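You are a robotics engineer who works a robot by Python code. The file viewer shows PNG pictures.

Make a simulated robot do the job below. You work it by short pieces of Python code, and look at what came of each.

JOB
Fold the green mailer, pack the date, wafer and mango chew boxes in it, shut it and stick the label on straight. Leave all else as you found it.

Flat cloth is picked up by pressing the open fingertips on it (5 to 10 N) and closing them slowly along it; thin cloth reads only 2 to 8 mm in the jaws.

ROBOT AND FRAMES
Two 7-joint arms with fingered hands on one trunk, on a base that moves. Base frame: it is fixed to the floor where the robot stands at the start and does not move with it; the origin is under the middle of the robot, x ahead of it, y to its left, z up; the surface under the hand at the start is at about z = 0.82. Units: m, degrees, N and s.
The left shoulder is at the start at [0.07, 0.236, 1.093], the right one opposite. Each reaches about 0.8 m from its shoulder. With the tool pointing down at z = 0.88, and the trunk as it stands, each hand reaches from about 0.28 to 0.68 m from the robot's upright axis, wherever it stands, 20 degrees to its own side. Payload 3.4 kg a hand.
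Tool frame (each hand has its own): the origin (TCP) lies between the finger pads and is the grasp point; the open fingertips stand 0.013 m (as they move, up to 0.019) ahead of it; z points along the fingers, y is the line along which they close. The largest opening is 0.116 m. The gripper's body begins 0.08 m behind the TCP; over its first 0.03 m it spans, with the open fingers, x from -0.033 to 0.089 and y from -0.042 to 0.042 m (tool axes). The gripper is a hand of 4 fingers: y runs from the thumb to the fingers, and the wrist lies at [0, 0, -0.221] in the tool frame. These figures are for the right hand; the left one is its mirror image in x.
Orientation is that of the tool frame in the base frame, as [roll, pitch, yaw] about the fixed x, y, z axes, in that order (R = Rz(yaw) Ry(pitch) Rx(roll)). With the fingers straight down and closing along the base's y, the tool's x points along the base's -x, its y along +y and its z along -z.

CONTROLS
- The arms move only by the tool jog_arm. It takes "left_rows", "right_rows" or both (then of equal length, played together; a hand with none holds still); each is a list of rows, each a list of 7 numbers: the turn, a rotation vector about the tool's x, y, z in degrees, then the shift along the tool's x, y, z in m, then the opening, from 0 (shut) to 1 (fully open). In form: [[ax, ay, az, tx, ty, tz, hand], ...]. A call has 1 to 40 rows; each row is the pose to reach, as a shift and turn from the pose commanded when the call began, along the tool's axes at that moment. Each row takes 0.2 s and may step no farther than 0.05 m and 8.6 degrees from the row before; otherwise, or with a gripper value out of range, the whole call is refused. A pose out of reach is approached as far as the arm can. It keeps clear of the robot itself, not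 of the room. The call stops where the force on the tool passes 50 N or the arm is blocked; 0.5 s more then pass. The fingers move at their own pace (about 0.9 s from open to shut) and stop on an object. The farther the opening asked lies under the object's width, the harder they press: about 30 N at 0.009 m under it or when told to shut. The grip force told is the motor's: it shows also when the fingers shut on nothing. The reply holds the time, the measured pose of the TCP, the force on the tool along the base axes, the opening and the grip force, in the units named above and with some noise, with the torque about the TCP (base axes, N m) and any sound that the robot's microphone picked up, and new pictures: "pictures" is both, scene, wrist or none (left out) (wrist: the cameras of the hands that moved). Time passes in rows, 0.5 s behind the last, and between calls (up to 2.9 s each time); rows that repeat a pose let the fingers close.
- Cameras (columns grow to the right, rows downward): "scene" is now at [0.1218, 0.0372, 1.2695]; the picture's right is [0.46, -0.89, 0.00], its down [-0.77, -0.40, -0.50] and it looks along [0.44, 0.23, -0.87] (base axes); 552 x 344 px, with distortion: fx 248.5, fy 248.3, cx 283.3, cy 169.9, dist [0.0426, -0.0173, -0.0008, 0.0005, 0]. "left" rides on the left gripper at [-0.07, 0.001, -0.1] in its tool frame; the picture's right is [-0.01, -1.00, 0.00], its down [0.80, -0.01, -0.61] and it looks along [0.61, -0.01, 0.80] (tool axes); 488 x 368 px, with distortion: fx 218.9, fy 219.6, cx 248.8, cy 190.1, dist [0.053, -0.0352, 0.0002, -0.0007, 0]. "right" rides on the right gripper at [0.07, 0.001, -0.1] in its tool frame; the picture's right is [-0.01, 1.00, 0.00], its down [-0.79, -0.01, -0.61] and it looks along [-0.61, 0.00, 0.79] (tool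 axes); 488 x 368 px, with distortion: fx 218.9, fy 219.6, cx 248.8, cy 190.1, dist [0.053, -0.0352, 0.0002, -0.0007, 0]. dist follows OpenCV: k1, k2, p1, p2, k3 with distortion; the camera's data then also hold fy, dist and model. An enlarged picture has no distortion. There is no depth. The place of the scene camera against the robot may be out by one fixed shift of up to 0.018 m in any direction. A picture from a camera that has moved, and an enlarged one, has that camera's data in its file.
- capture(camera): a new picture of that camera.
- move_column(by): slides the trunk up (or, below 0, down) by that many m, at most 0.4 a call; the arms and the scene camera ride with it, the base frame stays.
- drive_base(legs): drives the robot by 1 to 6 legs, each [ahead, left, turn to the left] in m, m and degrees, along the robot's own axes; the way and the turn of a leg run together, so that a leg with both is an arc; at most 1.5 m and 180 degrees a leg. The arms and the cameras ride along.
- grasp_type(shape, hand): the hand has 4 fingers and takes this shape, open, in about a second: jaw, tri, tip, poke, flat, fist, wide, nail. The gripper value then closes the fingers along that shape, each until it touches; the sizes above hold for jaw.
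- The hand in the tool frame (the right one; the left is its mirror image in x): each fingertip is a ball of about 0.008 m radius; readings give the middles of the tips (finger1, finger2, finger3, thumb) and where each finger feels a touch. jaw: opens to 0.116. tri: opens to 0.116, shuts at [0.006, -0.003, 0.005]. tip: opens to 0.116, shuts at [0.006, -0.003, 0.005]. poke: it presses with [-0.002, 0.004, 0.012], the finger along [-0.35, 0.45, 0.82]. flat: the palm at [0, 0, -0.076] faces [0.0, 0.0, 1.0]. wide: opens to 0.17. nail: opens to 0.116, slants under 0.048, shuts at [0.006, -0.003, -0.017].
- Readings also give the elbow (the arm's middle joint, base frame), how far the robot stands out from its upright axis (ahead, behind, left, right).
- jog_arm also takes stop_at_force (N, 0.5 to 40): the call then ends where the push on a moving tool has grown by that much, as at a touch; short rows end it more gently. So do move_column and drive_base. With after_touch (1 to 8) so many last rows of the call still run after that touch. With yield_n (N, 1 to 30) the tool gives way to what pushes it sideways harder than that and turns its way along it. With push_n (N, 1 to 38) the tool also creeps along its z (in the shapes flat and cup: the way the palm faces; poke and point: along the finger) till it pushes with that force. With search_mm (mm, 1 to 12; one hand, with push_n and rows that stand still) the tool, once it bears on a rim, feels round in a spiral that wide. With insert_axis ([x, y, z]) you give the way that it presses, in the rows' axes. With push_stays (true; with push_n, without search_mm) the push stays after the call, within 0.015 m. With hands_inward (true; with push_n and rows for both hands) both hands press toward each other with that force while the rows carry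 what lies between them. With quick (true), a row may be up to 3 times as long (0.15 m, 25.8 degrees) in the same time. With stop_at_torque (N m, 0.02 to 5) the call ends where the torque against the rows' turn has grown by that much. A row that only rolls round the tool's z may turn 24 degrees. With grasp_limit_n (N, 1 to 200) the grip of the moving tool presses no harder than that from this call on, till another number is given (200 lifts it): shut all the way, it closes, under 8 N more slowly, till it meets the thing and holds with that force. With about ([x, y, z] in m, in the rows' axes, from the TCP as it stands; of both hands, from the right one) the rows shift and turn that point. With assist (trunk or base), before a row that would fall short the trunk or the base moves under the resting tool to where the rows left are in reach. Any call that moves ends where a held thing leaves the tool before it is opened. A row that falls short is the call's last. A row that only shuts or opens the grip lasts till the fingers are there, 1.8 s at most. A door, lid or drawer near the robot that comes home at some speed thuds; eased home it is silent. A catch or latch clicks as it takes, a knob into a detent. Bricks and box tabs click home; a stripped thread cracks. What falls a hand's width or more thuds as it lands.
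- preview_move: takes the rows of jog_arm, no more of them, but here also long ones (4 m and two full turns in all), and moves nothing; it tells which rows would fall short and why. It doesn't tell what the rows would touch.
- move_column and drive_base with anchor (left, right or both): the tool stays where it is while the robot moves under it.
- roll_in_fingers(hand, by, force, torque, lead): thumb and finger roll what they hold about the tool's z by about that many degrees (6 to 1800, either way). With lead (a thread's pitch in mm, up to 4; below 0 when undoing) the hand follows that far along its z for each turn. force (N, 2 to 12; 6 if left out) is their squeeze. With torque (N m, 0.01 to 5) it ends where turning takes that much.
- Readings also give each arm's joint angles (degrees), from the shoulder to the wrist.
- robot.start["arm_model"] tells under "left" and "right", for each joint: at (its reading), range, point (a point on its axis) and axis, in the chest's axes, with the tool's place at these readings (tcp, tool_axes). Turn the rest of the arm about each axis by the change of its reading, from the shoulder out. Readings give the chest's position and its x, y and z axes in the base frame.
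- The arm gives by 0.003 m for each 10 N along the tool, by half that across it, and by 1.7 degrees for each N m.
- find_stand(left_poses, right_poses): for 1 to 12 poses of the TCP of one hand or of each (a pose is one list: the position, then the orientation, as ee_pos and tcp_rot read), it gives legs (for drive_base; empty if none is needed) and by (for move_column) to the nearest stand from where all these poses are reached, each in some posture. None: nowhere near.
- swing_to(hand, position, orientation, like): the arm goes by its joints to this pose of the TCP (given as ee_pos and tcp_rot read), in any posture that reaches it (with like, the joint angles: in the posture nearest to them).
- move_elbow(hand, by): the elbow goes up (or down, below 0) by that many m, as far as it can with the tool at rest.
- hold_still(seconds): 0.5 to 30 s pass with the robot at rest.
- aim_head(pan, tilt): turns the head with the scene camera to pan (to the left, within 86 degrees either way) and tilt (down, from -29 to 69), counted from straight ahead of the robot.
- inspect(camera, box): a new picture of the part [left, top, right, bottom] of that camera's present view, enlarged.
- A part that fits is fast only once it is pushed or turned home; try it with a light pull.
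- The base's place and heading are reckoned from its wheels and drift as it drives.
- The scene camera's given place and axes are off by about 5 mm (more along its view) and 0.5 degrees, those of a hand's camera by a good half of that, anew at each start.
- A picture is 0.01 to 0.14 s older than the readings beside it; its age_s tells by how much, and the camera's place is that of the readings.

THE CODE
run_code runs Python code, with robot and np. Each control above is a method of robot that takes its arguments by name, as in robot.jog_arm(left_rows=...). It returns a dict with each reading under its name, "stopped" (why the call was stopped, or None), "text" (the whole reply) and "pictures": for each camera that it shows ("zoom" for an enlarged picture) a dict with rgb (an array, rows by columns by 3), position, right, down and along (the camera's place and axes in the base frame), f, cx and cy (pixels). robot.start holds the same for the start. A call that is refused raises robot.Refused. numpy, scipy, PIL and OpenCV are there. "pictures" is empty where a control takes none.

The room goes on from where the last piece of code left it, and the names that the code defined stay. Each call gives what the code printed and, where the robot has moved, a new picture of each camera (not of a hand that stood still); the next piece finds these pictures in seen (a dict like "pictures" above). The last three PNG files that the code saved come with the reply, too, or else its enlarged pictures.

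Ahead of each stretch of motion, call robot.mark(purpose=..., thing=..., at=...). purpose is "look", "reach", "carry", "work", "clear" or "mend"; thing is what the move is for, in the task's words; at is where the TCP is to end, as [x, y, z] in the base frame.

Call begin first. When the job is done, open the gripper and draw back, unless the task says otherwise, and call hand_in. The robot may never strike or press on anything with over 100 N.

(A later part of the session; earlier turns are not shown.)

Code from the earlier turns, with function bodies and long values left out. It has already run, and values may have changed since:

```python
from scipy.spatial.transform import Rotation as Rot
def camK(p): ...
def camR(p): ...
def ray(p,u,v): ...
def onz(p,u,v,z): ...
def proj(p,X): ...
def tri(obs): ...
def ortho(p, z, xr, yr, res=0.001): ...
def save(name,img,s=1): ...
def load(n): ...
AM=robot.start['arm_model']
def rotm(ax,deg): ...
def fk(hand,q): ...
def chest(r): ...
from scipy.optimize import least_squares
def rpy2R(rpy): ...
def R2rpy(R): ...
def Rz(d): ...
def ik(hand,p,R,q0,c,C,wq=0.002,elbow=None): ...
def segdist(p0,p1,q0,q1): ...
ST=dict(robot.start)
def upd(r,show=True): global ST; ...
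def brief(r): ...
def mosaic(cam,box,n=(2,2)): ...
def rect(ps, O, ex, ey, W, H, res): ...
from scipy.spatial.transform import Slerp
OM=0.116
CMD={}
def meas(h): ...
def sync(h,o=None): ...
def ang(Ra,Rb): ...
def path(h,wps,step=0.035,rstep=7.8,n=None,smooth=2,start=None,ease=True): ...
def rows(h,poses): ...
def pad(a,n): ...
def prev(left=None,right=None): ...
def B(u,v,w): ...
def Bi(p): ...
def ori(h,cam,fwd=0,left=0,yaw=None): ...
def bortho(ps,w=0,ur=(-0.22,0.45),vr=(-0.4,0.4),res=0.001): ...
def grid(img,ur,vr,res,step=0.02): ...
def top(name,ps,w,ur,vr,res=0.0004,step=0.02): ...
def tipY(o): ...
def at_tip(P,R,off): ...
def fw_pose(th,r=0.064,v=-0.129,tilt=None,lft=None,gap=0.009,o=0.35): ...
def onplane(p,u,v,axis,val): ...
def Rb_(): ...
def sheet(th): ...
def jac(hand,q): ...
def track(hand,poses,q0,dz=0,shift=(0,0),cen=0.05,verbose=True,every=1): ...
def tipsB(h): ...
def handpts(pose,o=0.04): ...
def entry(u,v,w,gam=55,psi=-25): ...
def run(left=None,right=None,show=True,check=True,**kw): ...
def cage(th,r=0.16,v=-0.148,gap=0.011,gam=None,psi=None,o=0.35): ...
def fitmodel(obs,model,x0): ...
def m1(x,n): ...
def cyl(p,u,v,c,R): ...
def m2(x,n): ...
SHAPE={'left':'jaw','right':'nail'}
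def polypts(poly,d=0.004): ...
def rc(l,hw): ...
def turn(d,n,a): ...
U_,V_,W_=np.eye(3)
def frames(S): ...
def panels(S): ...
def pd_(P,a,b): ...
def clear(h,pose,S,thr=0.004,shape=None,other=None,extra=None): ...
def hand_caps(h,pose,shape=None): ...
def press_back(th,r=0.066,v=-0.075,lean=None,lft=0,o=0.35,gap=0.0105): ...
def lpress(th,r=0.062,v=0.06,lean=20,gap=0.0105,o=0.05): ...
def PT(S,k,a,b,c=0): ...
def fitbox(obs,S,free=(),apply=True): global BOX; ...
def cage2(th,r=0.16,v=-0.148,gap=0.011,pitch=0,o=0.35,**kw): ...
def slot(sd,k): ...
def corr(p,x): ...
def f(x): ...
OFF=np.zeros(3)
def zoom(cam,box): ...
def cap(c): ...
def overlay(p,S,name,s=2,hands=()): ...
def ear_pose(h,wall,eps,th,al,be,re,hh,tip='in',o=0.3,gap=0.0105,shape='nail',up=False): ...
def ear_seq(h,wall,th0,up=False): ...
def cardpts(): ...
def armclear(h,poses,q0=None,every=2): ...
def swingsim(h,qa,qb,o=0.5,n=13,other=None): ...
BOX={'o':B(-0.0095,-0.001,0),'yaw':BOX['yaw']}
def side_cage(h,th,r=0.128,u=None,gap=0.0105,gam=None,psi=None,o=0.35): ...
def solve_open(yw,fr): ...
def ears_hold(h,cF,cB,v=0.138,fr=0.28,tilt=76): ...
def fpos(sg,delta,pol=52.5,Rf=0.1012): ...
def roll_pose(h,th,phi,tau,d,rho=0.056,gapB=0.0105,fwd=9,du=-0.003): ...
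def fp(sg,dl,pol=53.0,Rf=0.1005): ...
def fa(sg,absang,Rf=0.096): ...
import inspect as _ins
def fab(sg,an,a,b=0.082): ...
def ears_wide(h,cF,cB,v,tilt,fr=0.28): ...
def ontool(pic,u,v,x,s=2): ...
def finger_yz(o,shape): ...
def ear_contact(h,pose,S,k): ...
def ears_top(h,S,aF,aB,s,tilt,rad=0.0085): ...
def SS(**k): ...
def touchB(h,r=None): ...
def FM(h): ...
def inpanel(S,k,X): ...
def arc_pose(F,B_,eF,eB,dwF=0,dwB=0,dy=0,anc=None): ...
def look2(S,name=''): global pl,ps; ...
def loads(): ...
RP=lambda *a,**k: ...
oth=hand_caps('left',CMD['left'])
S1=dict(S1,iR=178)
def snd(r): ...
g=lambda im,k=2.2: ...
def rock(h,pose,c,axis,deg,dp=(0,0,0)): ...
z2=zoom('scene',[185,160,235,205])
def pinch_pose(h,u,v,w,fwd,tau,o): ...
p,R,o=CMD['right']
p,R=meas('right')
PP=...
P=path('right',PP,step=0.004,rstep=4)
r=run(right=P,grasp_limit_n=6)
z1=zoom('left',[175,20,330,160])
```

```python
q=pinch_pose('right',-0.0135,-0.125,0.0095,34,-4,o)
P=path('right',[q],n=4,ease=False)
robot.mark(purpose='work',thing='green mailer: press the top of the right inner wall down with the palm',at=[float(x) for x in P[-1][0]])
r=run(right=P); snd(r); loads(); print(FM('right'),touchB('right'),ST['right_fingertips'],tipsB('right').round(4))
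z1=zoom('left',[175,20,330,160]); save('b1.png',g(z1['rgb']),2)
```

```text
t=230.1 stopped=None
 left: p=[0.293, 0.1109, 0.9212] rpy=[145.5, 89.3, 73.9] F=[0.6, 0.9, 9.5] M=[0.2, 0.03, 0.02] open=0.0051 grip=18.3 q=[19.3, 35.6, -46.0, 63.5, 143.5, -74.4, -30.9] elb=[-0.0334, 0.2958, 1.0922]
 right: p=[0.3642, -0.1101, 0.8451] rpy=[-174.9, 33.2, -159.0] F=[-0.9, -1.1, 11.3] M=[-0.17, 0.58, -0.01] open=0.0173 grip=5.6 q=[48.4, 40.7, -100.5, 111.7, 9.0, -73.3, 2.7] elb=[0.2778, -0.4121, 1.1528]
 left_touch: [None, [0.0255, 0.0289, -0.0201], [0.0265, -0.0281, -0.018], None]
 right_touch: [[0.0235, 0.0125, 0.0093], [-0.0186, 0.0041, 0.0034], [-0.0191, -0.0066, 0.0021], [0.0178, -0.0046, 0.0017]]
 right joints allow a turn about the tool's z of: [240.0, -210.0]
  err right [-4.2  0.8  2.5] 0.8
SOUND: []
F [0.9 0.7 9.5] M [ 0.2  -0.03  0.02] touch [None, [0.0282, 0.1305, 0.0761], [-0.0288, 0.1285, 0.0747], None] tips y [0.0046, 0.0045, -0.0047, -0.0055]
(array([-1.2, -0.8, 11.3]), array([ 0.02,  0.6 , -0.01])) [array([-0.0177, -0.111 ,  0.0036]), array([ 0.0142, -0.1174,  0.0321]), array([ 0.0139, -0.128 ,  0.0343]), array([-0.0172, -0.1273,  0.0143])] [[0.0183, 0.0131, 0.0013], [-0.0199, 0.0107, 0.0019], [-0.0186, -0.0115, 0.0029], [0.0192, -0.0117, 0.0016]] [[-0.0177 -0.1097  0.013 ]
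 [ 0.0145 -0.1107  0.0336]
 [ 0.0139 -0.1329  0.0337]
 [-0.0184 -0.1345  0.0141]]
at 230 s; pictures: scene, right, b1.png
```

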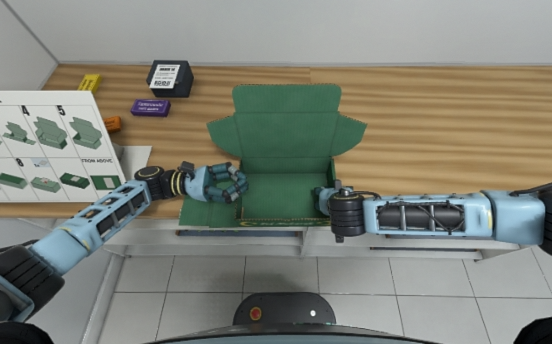

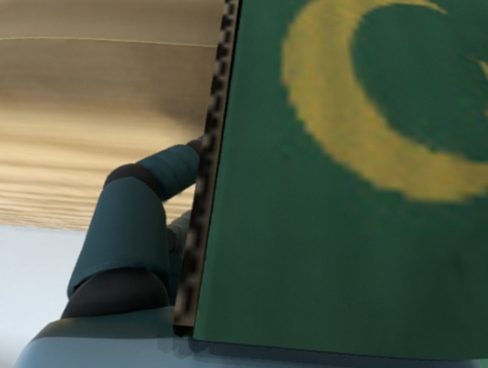

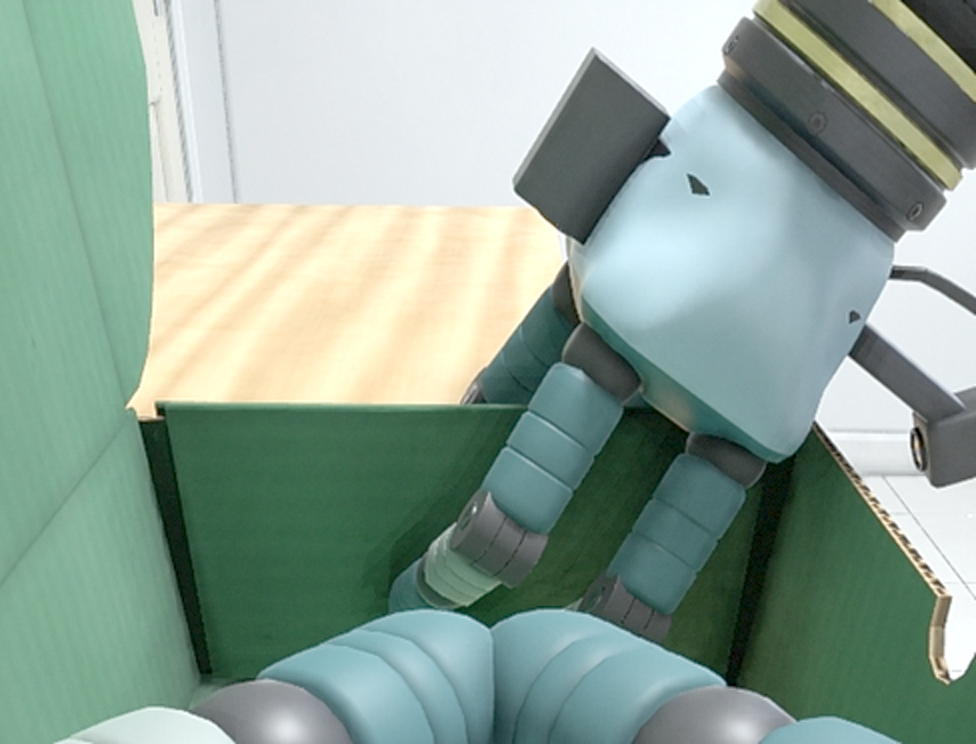

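```python
q=pinch_pose('right',-0.011,-0.125,0.0075,38,-6,o)
P=path('right',[q],n=5,ease=False)
robot.mark(purpose='work',thing='green mailer: press the top of the right inner wall down with the palm',at=[float(x) for x in P[-1][0]])
r=run(right=P); snd(r); loads(); print(FM('right'),touchB('right'),ST['right_fingertips'],tipsB('right').round(4))
z1=zoom('left',[175,85,225,160]); save('b1.png',g(z1['rgb']),2)
```

```text
t=231.4 stopped=None
 left: p=[0.2926, 0.1111, 0.9213] rpy=[141.4, 89.1, 69.9] F=[-0.4, 1.3, 9.6] M=[0.2, 0.01, 0.0] open=0.0051 grip=18.4 q=[19.2, 35.8, -45.9, 63.9, 143.5, -74.2, -30.8] elb=[-0.0303, 0.2969, 1.0903]
 right: p=[0.3669, -0.1095, 0.8473] rpy=[-172.8, 35.3, -157.4] F=[1.2, -0.8, 18.9] M=[-0.42, 1.49, -0.06] open=0.0173 grip=5.2 q=[49.2, 39.7, -102.5, 111.6, 6.5, -75.1, 4.2] elb=[0.2808, -0.4087, 1.1506]
 left_touch: [None, [0.0252, 0.0292, -0.0208], [0.0256, -0.0268, -0.0179], None]
 right_touch: [[0.0223, 0.0123, 0.0094], [-0.018, 0.0034, 0.0025], [-0.0188, -0.0062, 0.0015], [0.0176, -0.0039, 0.0021]]
 right joints allow a turn about the tool's z of: [240.0, -210.0]
 heard: click, click
  err right [-2.8  0.4  5.8] 2.5
SOUND: ['heard: click, click']
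F [0.  1.4 9.6] M [ 0.19 -0.05  0.  ] touch [None, [0.0282, 0.1317, 0.0766], [-0.0278, 0.1287, 0.0757], None] tips y [0.0046, 0.0045, -0.0047, -0.0055]
(array([ 0.9, -1.1, 18.9]), array([ 0.07,  1.55, -0.06])) [array([-0.0131, -0.1121,  0.0055]), array([ 0.0157, -0.118 ,  0.0353]), array([ 0.0157, -0.1274,  0.0376]), array([-0.0135, -0.1274,  0.0158])] [[0.0183, 0.0131, 0.0013], [-0.0181, 0.0098, 0.0026], [-0.0186, -0.0115, 0.0029], [0.0191, -0.0112, 0.0034]] [[-0.0146 -0.1104  0.0143]
 [ 0.0158 -0.1117  0.0347]
 [ 0.0164 -0.1328  0.0369]
 [-0.014  -0.1348  0.0147]]
at 231 s; pictures: scene, left, b1.png
```

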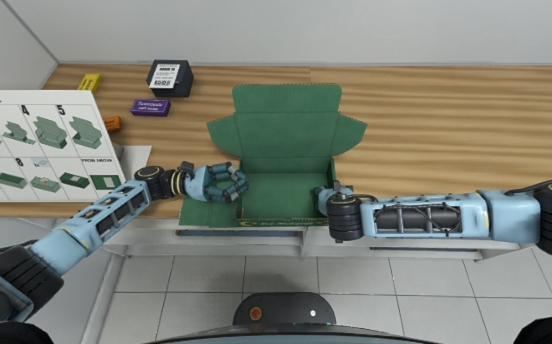

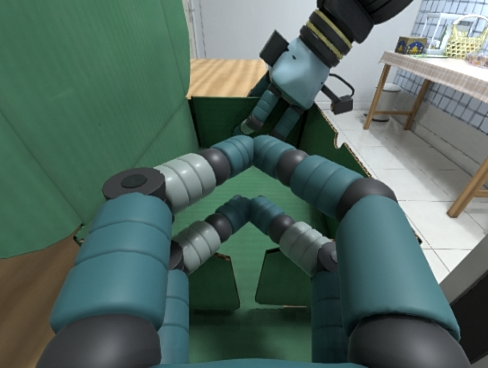

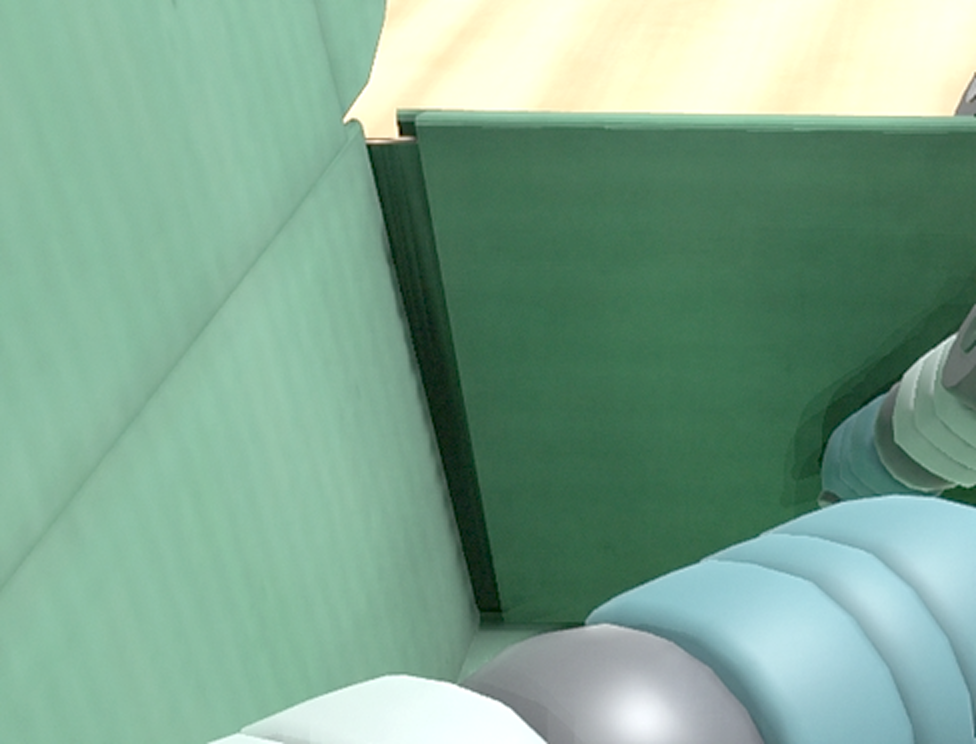

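```python
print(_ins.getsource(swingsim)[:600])
SHAPE['left']='nail'
pre=side_cage('left',0,u=-0.096,gap=-0.035)
p,R,o=CMD['left']; upL=(p+Rb_()@np.array([0,0.01,0.028]),R,0.2)
SHAPE['left']='wide'
mid=(B(-0.06,0.215,0.12),Slerp([0,1],Rot.from_matrix([R,pre[1]]))(0.55).as_matrix(),0.5)
PLh=path('left',[upL,mid,(pre[0],pre[1],0.7)],step=0.03)
print(len(PLh),Bi(pre[0]),ang(R,pre[1])); print(robot.preview_move(left_rows=rows('left',PLh))['text'][:200])
o_=track('left',PLh,ST['left_joint angles'],every=3); armclear('left',PLh)
S1=dict(S1,F=84,B=84,iR=180,eFL=80,eBL=82)
for q in PLh[1::2]: print(clear('left',q,S1,thr=0.008),end=' | ')
SHAPE['left']='nail'
CG=[side_cage('left',t) for t in (0,7,20,40,60,75,88)]
o2=track('left',CG,o_[-1][0]); armclear('left',CG,q0=o_[-1][0],every=1)
for t,q in zip((0,7,20,40,60,75,88),CG): print(t,Bi(q[0]).round(3),clear('left',q,dict(S1,oL=t),thr=0.005))
SHAPE['left']='wide'
```

```text
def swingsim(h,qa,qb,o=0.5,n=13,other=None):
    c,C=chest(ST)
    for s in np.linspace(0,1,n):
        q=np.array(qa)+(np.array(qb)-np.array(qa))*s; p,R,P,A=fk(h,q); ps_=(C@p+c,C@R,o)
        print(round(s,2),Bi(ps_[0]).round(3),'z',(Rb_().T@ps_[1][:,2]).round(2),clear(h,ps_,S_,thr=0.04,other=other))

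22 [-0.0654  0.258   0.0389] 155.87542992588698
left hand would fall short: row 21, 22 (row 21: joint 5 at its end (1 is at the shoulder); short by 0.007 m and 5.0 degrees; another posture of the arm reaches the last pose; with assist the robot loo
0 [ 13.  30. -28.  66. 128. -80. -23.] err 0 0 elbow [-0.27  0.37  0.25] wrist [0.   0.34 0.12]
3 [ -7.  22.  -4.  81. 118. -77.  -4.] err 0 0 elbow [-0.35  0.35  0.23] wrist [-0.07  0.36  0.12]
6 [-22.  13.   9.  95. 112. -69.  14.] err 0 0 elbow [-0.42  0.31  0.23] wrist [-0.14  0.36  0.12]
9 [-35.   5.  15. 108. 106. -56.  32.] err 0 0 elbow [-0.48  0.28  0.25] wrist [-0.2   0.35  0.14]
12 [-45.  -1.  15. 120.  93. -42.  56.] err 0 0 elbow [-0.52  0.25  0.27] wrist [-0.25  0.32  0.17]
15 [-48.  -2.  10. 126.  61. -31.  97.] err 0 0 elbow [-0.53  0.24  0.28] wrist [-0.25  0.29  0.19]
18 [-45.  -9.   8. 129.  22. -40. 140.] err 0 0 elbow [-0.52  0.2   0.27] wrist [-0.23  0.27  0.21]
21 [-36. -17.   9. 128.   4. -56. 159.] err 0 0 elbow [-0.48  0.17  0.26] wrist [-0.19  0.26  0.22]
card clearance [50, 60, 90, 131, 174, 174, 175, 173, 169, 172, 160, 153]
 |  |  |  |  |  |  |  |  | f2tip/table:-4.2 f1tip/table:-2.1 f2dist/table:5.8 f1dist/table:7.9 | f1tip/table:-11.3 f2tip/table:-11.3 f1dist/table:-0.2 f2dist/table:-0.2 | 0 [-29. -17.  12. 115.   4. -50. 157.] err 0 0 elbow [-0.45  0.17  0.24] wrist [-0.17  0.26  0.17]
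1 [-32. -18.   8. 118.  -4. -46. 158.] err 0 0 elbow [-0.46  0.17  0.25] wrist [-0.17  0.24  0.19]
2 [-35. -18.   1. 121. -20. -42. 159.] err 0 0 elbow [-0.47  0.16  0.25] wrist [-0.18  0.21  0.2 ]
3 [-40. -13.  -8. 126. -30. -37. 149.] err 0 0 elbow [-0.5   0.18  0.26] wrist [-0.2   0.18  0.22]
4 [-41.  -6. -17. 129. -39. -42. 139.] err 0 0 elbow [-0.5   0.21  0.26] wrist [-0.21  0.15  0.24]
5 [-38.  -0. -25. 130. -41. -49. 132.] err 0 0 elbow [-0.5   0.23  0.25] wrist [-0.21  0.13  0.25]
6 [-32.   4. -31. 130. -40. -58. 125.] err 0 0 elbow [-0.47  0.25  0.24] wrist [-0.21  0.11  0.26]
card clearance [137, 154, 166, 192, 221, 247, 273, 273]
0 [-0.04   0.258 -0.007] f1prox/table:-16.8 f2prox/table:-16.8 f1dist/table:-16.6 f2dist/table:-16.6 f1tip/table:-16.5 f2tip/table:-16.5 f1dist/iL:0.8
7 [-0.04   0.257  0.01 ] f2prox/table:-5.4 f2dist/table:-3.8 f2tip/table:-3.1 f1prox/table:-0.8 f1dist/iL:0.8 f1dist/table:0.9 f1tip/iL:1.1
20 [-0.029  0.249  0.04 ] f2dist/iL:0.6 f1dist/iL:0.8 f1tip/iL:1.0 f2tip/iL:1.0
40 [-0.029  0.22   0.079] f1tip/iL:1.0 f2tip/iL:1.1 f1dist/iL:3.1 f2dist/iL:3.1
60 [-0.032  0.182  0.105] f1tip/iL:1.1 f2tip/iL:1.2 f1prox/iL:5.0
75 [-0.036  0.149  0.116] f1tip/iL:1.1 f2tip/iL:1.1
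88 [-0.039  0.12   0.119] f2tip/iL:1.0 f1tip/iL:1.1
at 231 s; pictures: scene
```

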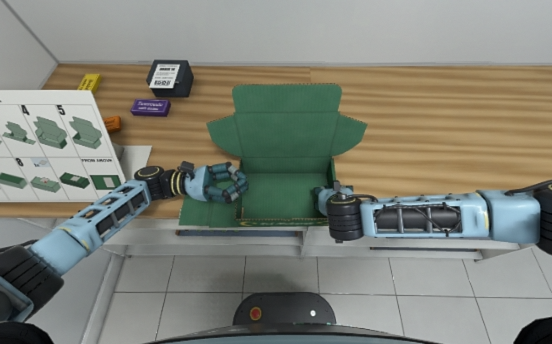

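```python
EDGE=-0.061
def counter_d(h,pose,thr=0.012):
    out=[]
    for n,a,b,r_ in hand_caps(h,pose):
        X=a+(b-a)*np.linspace(0,1,10)[:,None]; du=EDGE-X[:,0]; dw=X[:,2]
        d=np.where((du>0)|(dw>0),np.hypot(np.maximum(du,0),np.maximum(dw,0)),np.maximum(du,dw)).min()-r_
        if d<thr: out.append((round(d*1000,1),n))
    return ' '.join(f'{n}:{d}' for d,n in sorted(out)[:4])
def clr(h,q,S,thr=0.006,**k): return ' '.join(t for t in clear(h,q,S,thr=thr,**k).split() if '/table' not in t)+' || counter '+counter_d(h,q)
def hook_pose(h,th,u,r_,gap,gam,tau,d,pitch=0):
    """upper back fingertip under the side panel at (u, r from the crease)"""
    sv=1 if h=='left' else -1; k=1 if h=='right' else -1; dd,n=turn(sv*V_,W_,th)
    R=Rb_()@rotm([0,1,0],pitch)@Rb_().T@ori(h,180,fwd=gam,left=-sv*tau); sy=np.sign(R[2,1])
    o=(d-0.016)/(0.17 if SHAPE[h]=='wide' else OM)
    return (at_tip(B(*(np.array([u,sv*0.130,0.002])+r_*dd-gap*n)),R,[-k*0.019,sy*d/2,0.005]),R,o)
HK=[(0,-0.095,0.145,-0.02,45,62,0.08,6),(0,-0.092,0.145,0.016,45,62,0.08,6),(0,-0.072,0.145,0.015,45,62,0.08,6),(12,-0.070,0.147,0.014,45,62,0.066,5),(30,-0.066,0.150,0.014,38,62,0.042,2),(48,-0.045,0.153,0.015,25,62,0.036,0),(68,-0.012,0.154,0.013,13,57,0.038,0)]
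HP=[hook_pose('left',*a) for a in HK]+[roll_pose('left',87,0,50,.042,0.068,0.011)]
for a,q in zip(HK+[(87,)],HP): print(a[0],Bi(q[0]).round(3),round(q[2],2),clr('left',q,dict(S1,oL=a[0])))
mid=(B(-0.05,0.23,0.10),Slerp([0,1],Rot.from_matrix([upL[1],HP[0][1]]))(0.6).as_matrix(),0.35)
P=path('left',[upL,mid]+HP,step=0.03); print(len(P),ang(upL[1],HP[0][1]))
print(robot.preview_move(left_rows=rows('left',P[:40]))['text'][:260])
o_=track('left',P,ST['left_joint angles'],every=3); armclear('left',P)
```

```text
0 [-0.116  0.285 -0.016] 0.38  || counter 
0 [-0.113  0.285 -0.052] 0.38  || counter 
0 [-0.093  0.285 -0.051] 0.38  || counter f2tip:3.0 f2dist:10.1 f3tip:10.4
12 [-0.09   0.283 -0.013] 0.29  || counter f3tip:6.1
30 [-0.085  0.27   0.043] 0.15 f2dist/iL:-5.3 f2tip/iL:4.5 || counter 
48 [-0.064  0.249  0.088] 0.12 f1dist/iL:-0.6 f1tip/iL:0.3 f2dist/iL:2.2 f2tip/iL:5.5 || counter 
68 [-0.032  0.211  0.124] 0.13 f1tip/iL:-1.3 f1dist/iL:-1.1 f2tip/iL:3.5 f2dist/iL:4.3 || counter 
87 [-0.004  0.166  0.142] 0.22 f1tip/iL:-4.5 f2tip/iL:-0.3 f1dist/iL:0.9 || counter 
27 104.86201263616381
every row is in reach
left fingertips at the last pose, as now bent (base frame): [[0.255, 0.151, 0.963], [0.29, 0.167, 0.967], [0.288, 0.173, 0.959], [0.253, 0.158, 0.955]]
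0 [ 13.  30. -29.  65. 128. -80. -23.] err 0 0 elbow [-0.27  0.37  0.25] wrist [0.   0.34 0.12]
3 [  1.  32. -12.  82. 114. -79. -27.] err 0 0 elbow [-0.32  0.38  0.25] wrist [-0.03  0.37  0.16]
6 [-12.  35.  -2.  95. 106. -72. -42.] err 0 0 elbow [-0.37  0.4   0.26] wrist [-0.07  0.4   0.18]
9 [-26.  32.  10. 104.  99. -66. -60.] err 0 0 elbow [-0.43  0.4   0.27] wrist [-0.13  0.41  0.19]
12 [-34.  17.  18. 100.  94. -63. -95.] err 0 0 elbow [-0.47  0.34  0.26] wrist [-0.21  0.42  0.13]
15 [ -31.    6.   26.   82.   97.  -66. -132.] err 0 0 elbow [-0.46  0.29  0.24] wrist [-0.26  0.42  0.06]
18 [ -30.    6.   26.   89.   94.  -65. -125.] err 0 0 elbow [-0.46  0.29  0.24] wrist [-0.24  0.42  0.08]
21 [ -29.   16.   21.  103.   91.  -73. -106.] err 0 0 elbow [-0.45  0.33  0.25] wrist [-0.17  0.43  0.17]
24 [-14.  33.   4. 108.  87. -74. -83.] err 0 0 elbow [-0.38  0.4   0.26] wrist [-0.07  0.38  0.25]
card clearance [50, 50, 66, 94, 119, 124, 127, 138, 126, 122, 127, 135, 130, 137, 137]
at 231 s; pictures: scene
```

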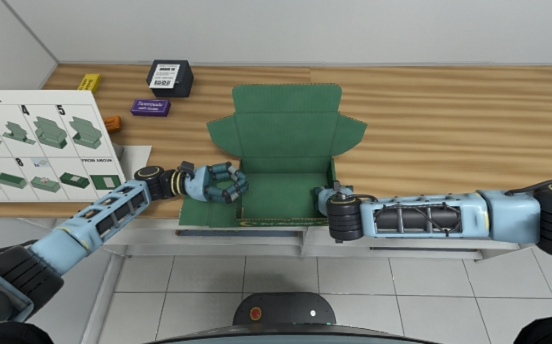

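```python
pre=hook_pose('left',0,-0.097,0.145,0.014,45,62,0.08,6)
mid=(B(-0.055,0.235,0.10),Slerp([0,1],Rot.from_matrix([upL[1],HP[0][1]]))(0.6).as_matrix(),0.35)
mid2=hook_pose('left',0,-0.103,0.145,-0.05,45,62,0.08,6)
Pl=path('left',[upL],step=0.012,ease=False); Pl+=path('left',[mid,mid2,pre],step=0.03,start=Pl[-1])
print(len(Pl),[clr('left',q,S1,thr=0.008) for q in Pl[2::2]]); armclear('left',Pl)
Pr=path('right',[pinch_pose('right',-0.0125,-0.125,0.0078,33,-5,0.05)],n=4,ease=False)
robot.mark(purpose='reach',thing='green mailer: left side panel',at=[float(x) for x in Pl[-1][0]])
r=run(left=Pl,right=Pr,grasp_limit_n=20); snd(r); print(FM('right'),touchB('right'),tipsB('left').round(4))
pl=cap('left'); ps=zoom('scene',[150,120,380,260]); overlay(pl,S1,'a_left.png'); overlay(ps,S1,'a_scene.png')
```

```text
20 [' || counter ', ' || counter ', ' || counter ', ' || counter ', ' || counter ', ' || counter ', 'f3tip/iL:6.7 || counter ', ' || counter ', ' || counter ']
card clearance [51, 49, 50, 67, 97, 119, 129, 139, 149, 142, 141]
t=236.7 stopped=None
 left: p=[0.1259, 0.2392, 0.769] rpy=[114.4, -14.9, 58.6] F=[0.8, 0.1, -0.8] M=[0.0, 0.0, 0.01] open=0.0633 grip=0.1 q=[-34.5, 28.4, 0.3, 77.4, 133.2, -47.1, -146.8] elb=[-0.2254, 0.2186, 1.0908]
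 right: p=[0.3675, -0.1085, 0.8446] rpy=[-173.8, 33.0, -158.6] F=[-0.2, -1.2, 13.9] M=[0.0, 0.01, 0.01] open=0.0166 grip=20.5 q=[49.6, 39.9, -101.4, 111.1, 9.8, -74.0, 2.9] elb=[0.2819, -0.4079, 1.1498]
 right_touch: [[0.0193, 0.0055, 0.0015], [-0.0171, 0.0042, 0.0019], [-0.02, -0.0061, 0.0025], [0.0185, -0.0041, 0.0012]]
 left joints allow a turn about the tool's z of: [30.0, -330.0]
 right joints allow a turn about the tool's z of: [240.0, -210.0]
  err left [-0.7 -0.5 -1. ] 0.3
  err right [-2.   1.8  4. ] 0.5
SOUND: []
(array([-0.6, -1.1, 13.9]), array([0.  , 0.01, 0.01])) [array([-0.0149, -0.117 ,  0.0123]), array([ 0.0158, -0.1167,  0.0319]), array([ 0.0185, -0.1269,  0.034 ]), array([-0.0144, -0.1265,  0.0139])] [[-0.1257  0.2509 -0.0235]
 [-0.0978  0.2757 -0.0133]
 [-0.1047  0.3122 -0.0829]
 [-0.1332  0.2884 -0.0925]]
at 237 s; pictures: scene, left, a_left.png, a_scene.png
```

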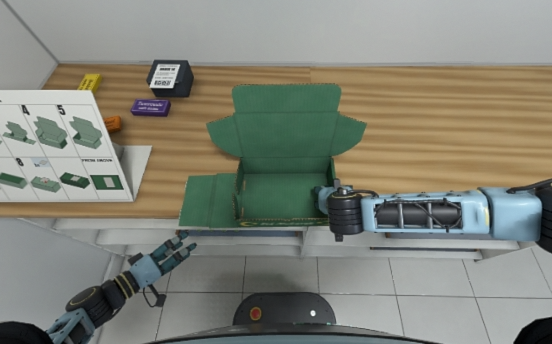

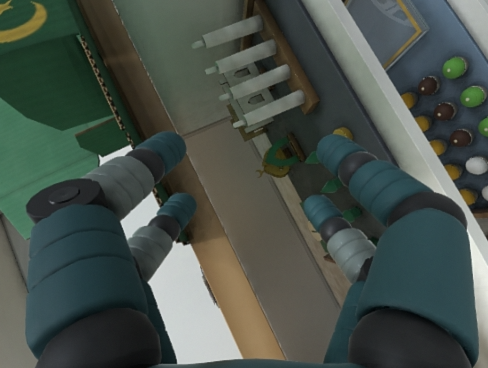

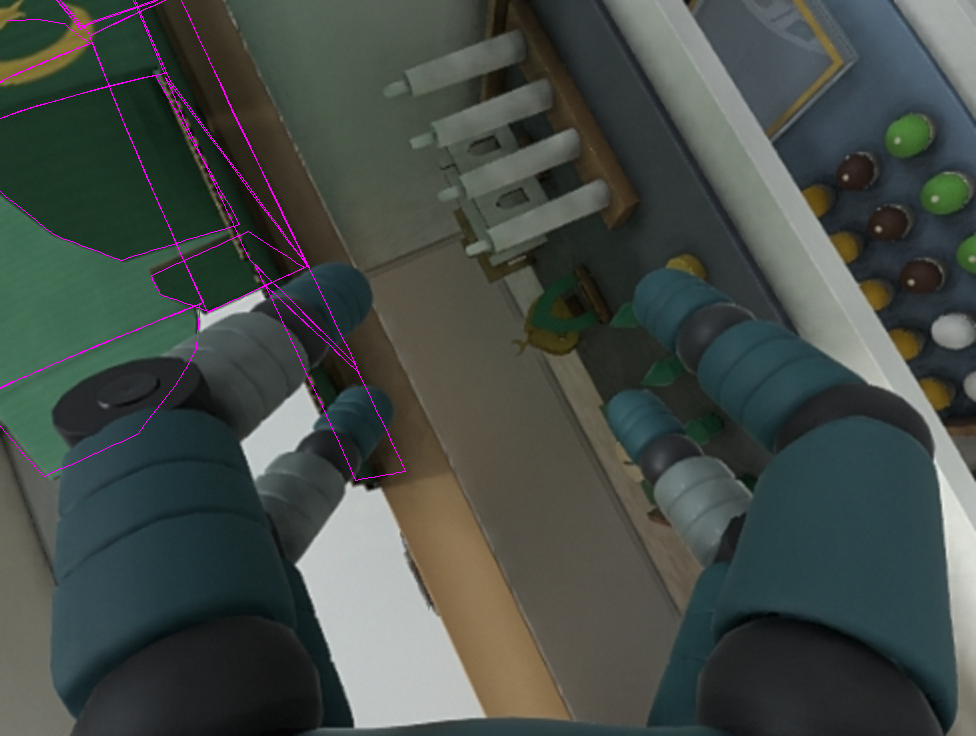

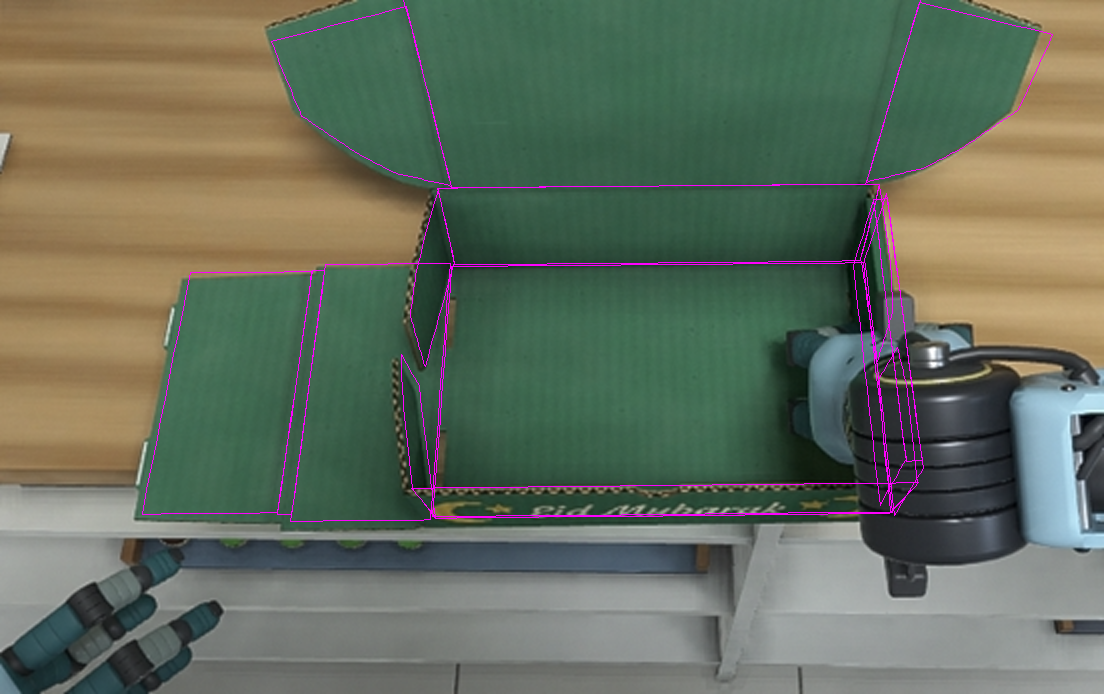

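```python
obs=[(ps,('iL',0.076,-0.077,0),135,520,2),(ps,('iL',0.076,0.077,0),182,279,2),(ps,('oL',0.078,-0.082,0),281,530,2),(ps,('F',0.077,0.127,0),405,492,2),(ps,('eBL',0.077,0.005,0),422,367,2),(ps,('eFL',0.077,0.061,0),396,360,2),
(ps,slot('L',0),453,298,2),(ps,('lid',0.0,0.119,0),447,187,2),(ps,('lid',0.0,-0.119,0),862,183,2),(ps,('eFL',0.053,0.073,0),399,398,2),(pl,('iL',0.076,-0.077,0),358,488,2),(pl,('eFL',0.077,0.005,0),238,226,2)]
S2=fitbox(obs,S1,free=('F','B','eFL','eBL'),apply=False)
for uv in [(10,470),(130,470),(135,520),(281,530)]: print(uv,onplane(ps,(uv[0]+.5)/2-.5,(uv[1]+.5)/2-.5,2,0.001).round(4))
print('tip seen',onplane(ps,163/2,568/2,2,-0.0133).round(4),tipsB('left')[1].round(4))
z=zoom('scene',[160,205,210,250]); save('b1.png',z['rgb'],2); zz=zoom('left',[130,150,240,290]); save('b2.png',g(zz['rgb']),2)
```

```text
shift [-0.004   0.003  -0.0417] {'F': np.float64(84.4), 'B': np.float64(80.2), 'eFL': np.float64(80.4), 'eBL': np.float64(83.8)} res [-0.1  0.2  0.9 -0.6  1.5 -1.1 -0.2  1.1 -0.   0.4  0.   0.1 -0.3  0.5 -0.3 -0.2 -1.  -0.  -1.4 -1.  -0.6  0.3  0.3 -1.3]
(10, 470) [-0.0503  0.3729  0.001 ]
(130, 470) [-0.0511  0.3041  0.001 ]
(135, 520) [-0.0803  0.2955  0.001 ]
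(281, 530) [-0.0869  0.2129  0.001 ]
tip seen [-0.1039  0.2801 -0.0133] [-0.0978  0.2757 -0.0133]
at 237 s; pictures: b1.png, b2.png
```

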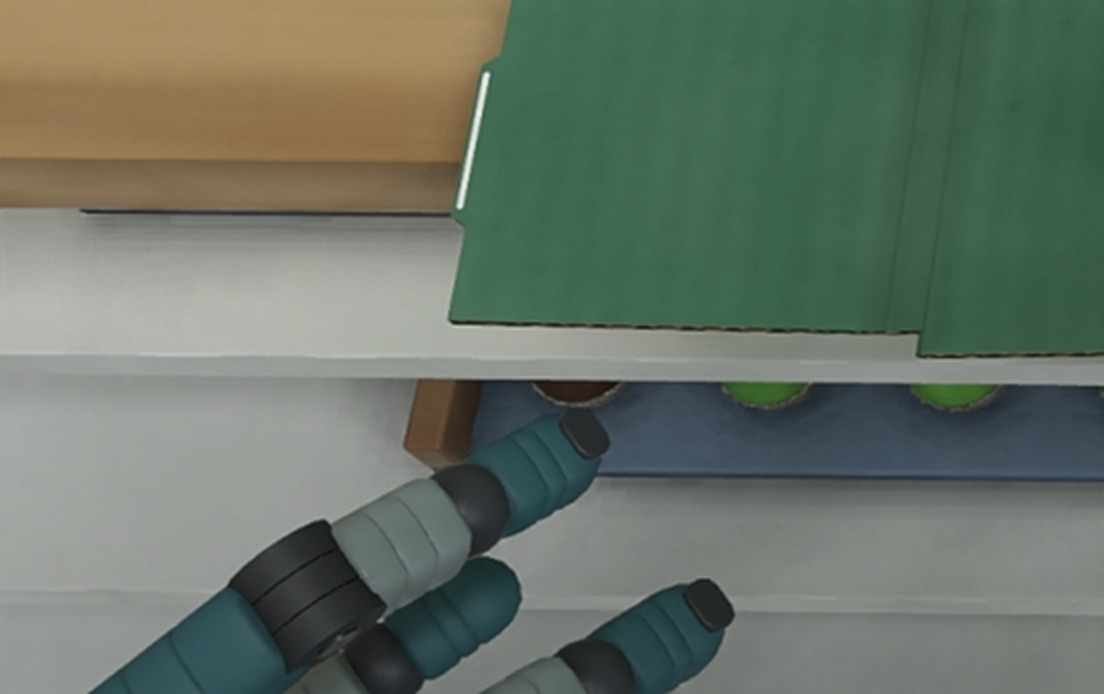

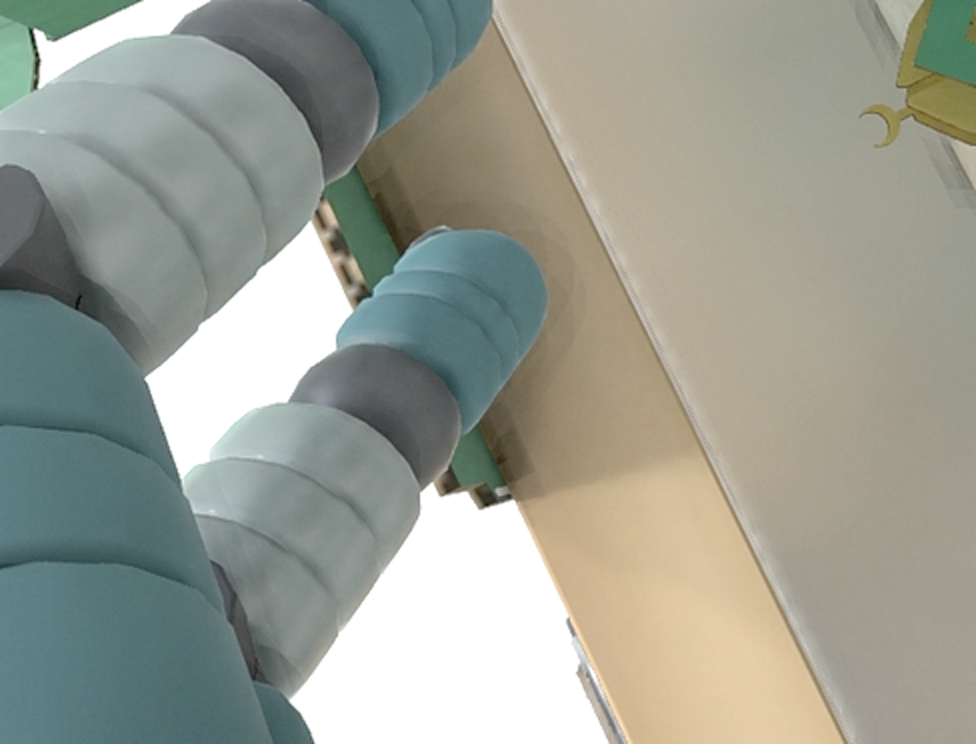

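```python
BOX={'o':B(-0.002,0.004,0),'yaw':BOX['yaw']}; EDGE=-0.050
def RPL(*a,**k):
    p,R,o=roll_pose('left',*a,**k); return (p,R,o*OM/0.17)
S1=dict(S1,F=84,B=82,eFL=80,eBL=84)
HK=[(0,-0.065,0.141,0.016,45,62,0.08,6),(12,-0.061,0.144,0.015,44,62,0.064,5),(30,-0.056,0.149,0.016,36,62,0.040,2),(48,-0.040,0.153,0.016,24,62,0.036,0),(68,-0.010,0.154,0.014,13,57,0.038,0)]
HP=[hook_pose('left',*a) for a in HK]+[RPL(87,0,50,.042,0.068,0.0115)]
for a,q in zip(HK+[(87,)],HP): print(a[0],Bi(q[0]).round(3),round(q[2],2),clr('left',q,dict(S1,oL=a[0])))
Pl=path('left',HP,step=0.016,rstep=5); print(len(Pl)); armclear('left',Pl)
robot.mark(purpose='work',thing='green mailer: raise the left side wall against the ears',at=[float(x) for x in Pl[-1][0]])
r=run(left=Pl); snd(r); print(FM('left'),touchB('left'),FM('right'))
S1=dict(S1,oL=87,eFL=89,eBL=89)
pl=cap('left'); ps=zoom('scene',[150,120,380,260]); overlay(ps,S1,'a_scene.png')
```

```text
0 [-0.086  0.281 -0.052] 0.38  || counter f2tip:7.0
12 [-0.081  0.281 -0.014] 0.28  || counter f3tip:7.9
30 [-0.075  0.27   0.042] 0.14 f2dist/iL:-4.2 || counter 
48 [-0.059  0.25   0.088] 0.12 f1dist/iL:-2.3 f1tip/iL:1.4 f2dist/iL:3.2 || counter 
68 [-0.03   0.212  0.124] 0.13 f1dist/iL:-0.2 f1tip/iL:-0.1 f2tip/iL:4.5 f2dist/iL:5.3 || counter 
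87 [-0.004  0.167  0.142] 0.15 f1tip/iL:0.1 f1dist/iL:3.0 f2tip/iL:4.3 || counter 
20
card clearance [134, 113, 112, 115, 118, 126, 130, 133, 129, 134, 136]
t=241.2 stopped=None
 left: p=[0.2646, 0.1683, 0.959] rpy=[129.6, -6.0, 25.1] F=[-4.6, 0.5, -1.2] M=[0.05, -0.08, -0.13] open=0.0243 grip=0.1 q=[6.5, 61.6, -30.2, 110.7, 100.6, -51.0, -73.5] elb=[-0.1143, 0.3642, 1.1644]
 right: p=[0.3689, -0.1062, 0.8462] rpy=[-174.9, 33.4, -160.5] F=[4.3, 2.2, 16.4] M=[0.51, 0.12, -0.88] open=0.0164 grip=20.5 q=[49.4, 39.9, -100.8, 111.2, 9.8, -74.2, 4.3] elb=[0.28, -0.4114, 1.1524]
 left_touch: [[-0.0131, 0.0221, 0.0102], None, None, None]
 right_touch: [[0.0204, 0.0108, 0.0056], [-0.0169, 0.0013, 0.0008], [-0.0199, -0.0088, 0.003], [0.0186, -0.0015, 0.0002]]
 left joints allow a turn about the tool's z of: [100.0, -250.0]
  err left [-4.6  1.4 -3.3] 0.3
SOUND: []
(array([-4.2,  1.9, -1.2]), array([ 0.02, -0.09, -0.13])) [array([-0.0192,  0.1462,  0.1481]), None, None, None] (array([ 4.8,  0.7, 16.4]), array([ 0.52, -0.05, -0.88]))
at 241 s; pictures: scene, left, a_scene.png
```

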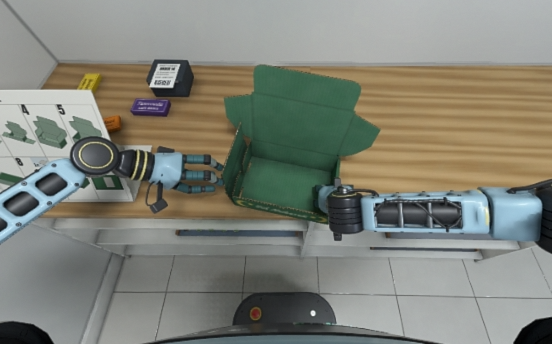

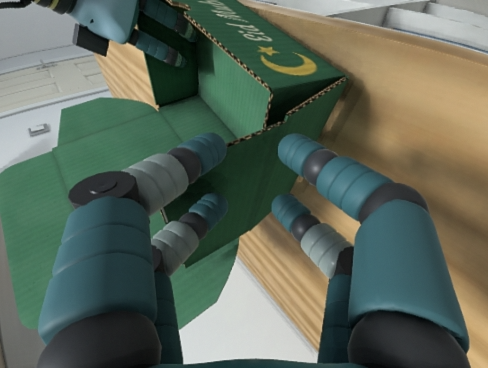

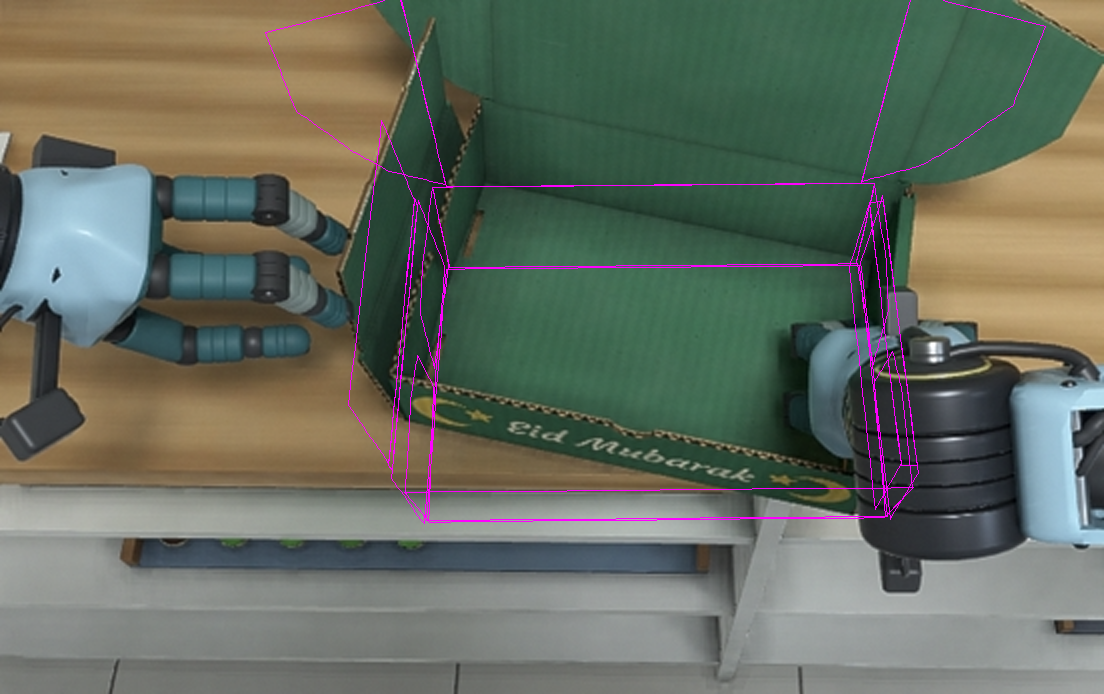

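```python
save('b1.png',ps['rgb'],2); save('b2.png',g(pl['rgb']),2); pr=cap('right'); save('b3.png',g(pr['rgb']),2)
print(tipsB('left').round(4), tipsB('right').round(4))
```

```text
[[-0.0258  0.1506  0.1495]
 [ 0.0113  0.1544  0.1539]
 [ 0.0116  0.1807  0.121 ]
 [-0.0254  0.1766  0.1176]] [[-0.0101 -0.1115  0.0137]
 [ 0.0207 -0.1176  0.0354]
 [ 0.0217 -0.1381  0.035 ]
 [-0.0107 -0.1311  0.016 ]]
at 241 s; pictures: b1.png, b2.png, b3.png
```

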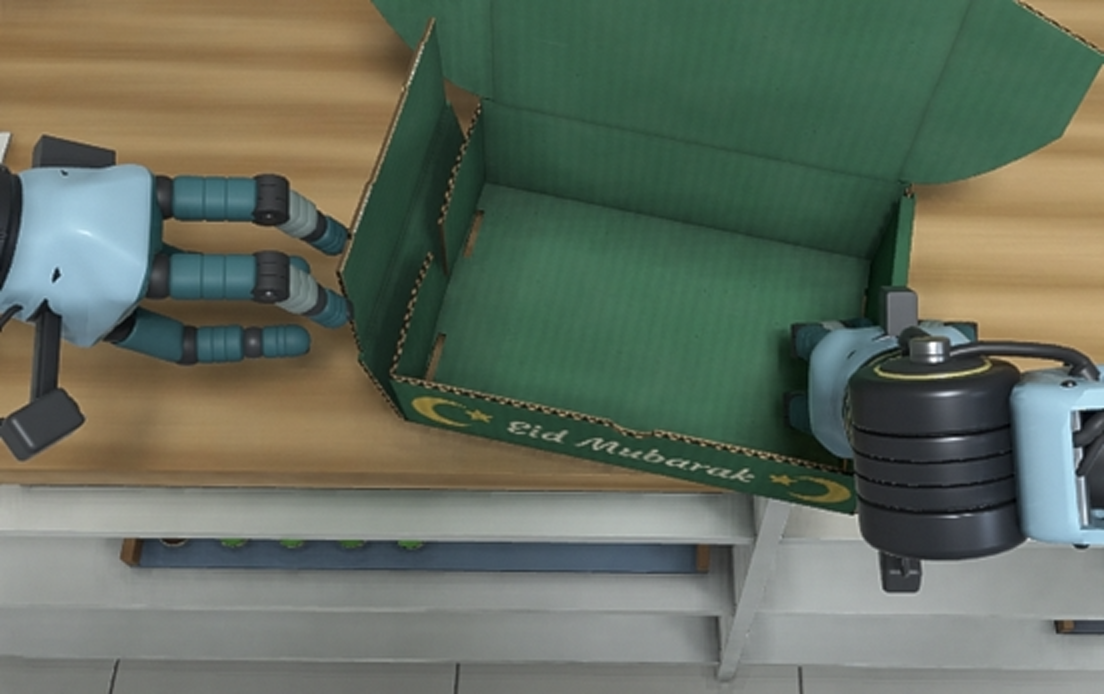

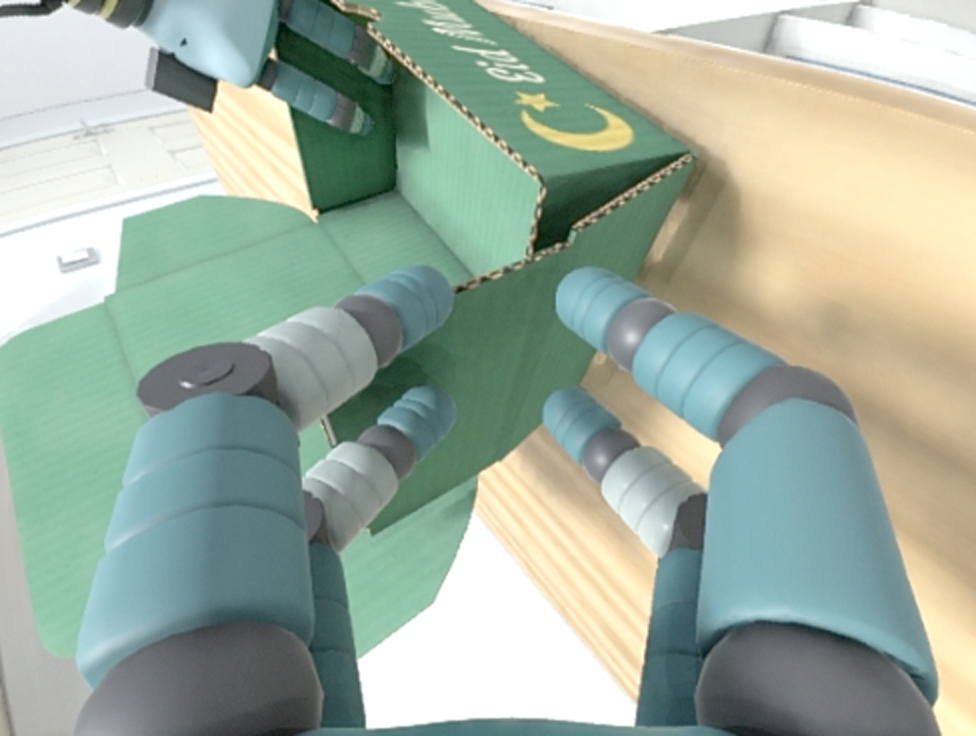

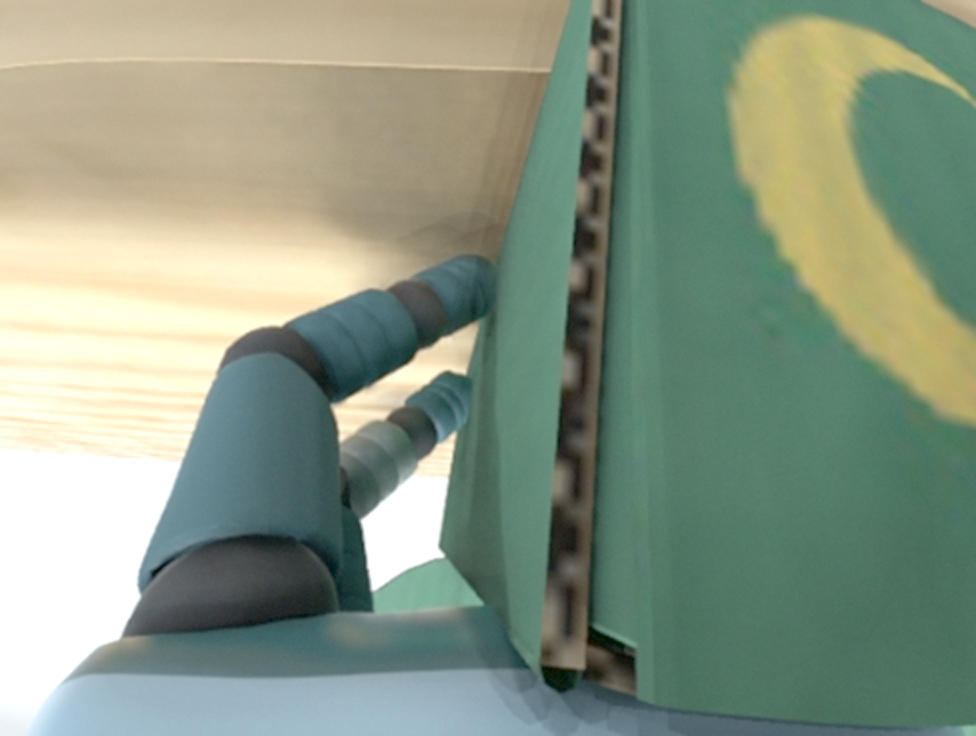

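```python
def fit6(obs,S,free=(),wt=None):
    def X(x,S2,q): return Rot.from_euler('xyz',x[3:6],degrees=True).apply(PT(S2,*q))+x[:3]
    def f(x):
        S2=dict(S,**{k:x[6+i] for i,k in enumerate(free)})
        return np.concatenate([proj(p,B(*(X(x,S2,q)+(OFF if p['position'][2]>1.25 else 0))))[0]-(np.array([u,v])+0.5)/s+0.5 for p,q,u,v,s in obs])
    s=least_squares(f,[0]*6+[S[k] for k in free],x_scale=[0.01]*3+[2]*3+[5]*len(free)); x=s.x
    print('shift',x[:3].round(4),'rot',x[3:6].round(1),{k:round(float(x[6+i]),1) for i,k in enumerate(free)},'res',s.fun.round(1)); return x,dict(S,**{k:float(x[6+i]) for i,k in enumerate(free)})
print(OFF)
obs=[(ps,('base',0.0795,0.1255,0.0015),485,183,2),(ps,('base',0.0795,-0.1205,0.0015),869,260,2),(ps,slot('L',0),480,212,2),(ps,slot('L',1),469,258,2),(ps,slot('L',2),441,335,2),
(ps,('F',0.077,0.127,0),392,377,2),(ps,('F',0.0,0.127,-0.0015),405,421,2),(ps,('lid',0,0.119,0.0015),492,98,2),(ps,('lid',0,-0.119,0.0015),903,181,2),(ps,('iL',0.076,-0.077,0),339,274,2),(ps,('iL',0.076,0.077,0),434,18,2),(ps,('F',0.077,0,0),640,431,2),
(pl,('oL',0,-0.082,0),694,156,2),(pl,('F',0.077,0.127,0),540,180,2),(pl,('iL',0.076,0.077,0),372,534,2),(pl,('base',0.0795,-0.1205,0.0015),396,190,2)]
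x6,S2=fit6(obs,S1,free=('F','B','oL'))
Q=Rot.from_euler('xyz',x6[3:6],degrees=True)
for t in tipsB('left'): print(inpanel(S2,'iL',Q.inv().apply(t-x6[:3])))
```

```text
[0. 0. 0.]
shift [ 0.027  -0.0016  0.0087] rot [  3.6   0.3 -11.6] {'F': 84.2, 'B': 80.1, 'oL': 85.0} res [ 0.2  1.2  0.5  1.1  0.3 -0.  -1.1 -0.4  0.9  0.3 -0.4  1.   2.7  0.5  1.8  1.2 -1.8 -0.6  0.3  0.2 -0.4 -0.6 -2.2 -0.7 -0.7 -0.1  0.4  0.6 -1.8  1.1  1.4
  0.5]
[ 0.0445 -0.0829 -0.0056]
[ 0.0493 -0.0473 -0.0166]
[ 0.0171 -0.0521 -0.0433]
[ 0.0132 -0.0876 -0.032 ]
at 241 s; pictures: none, as the robot has not moved
```

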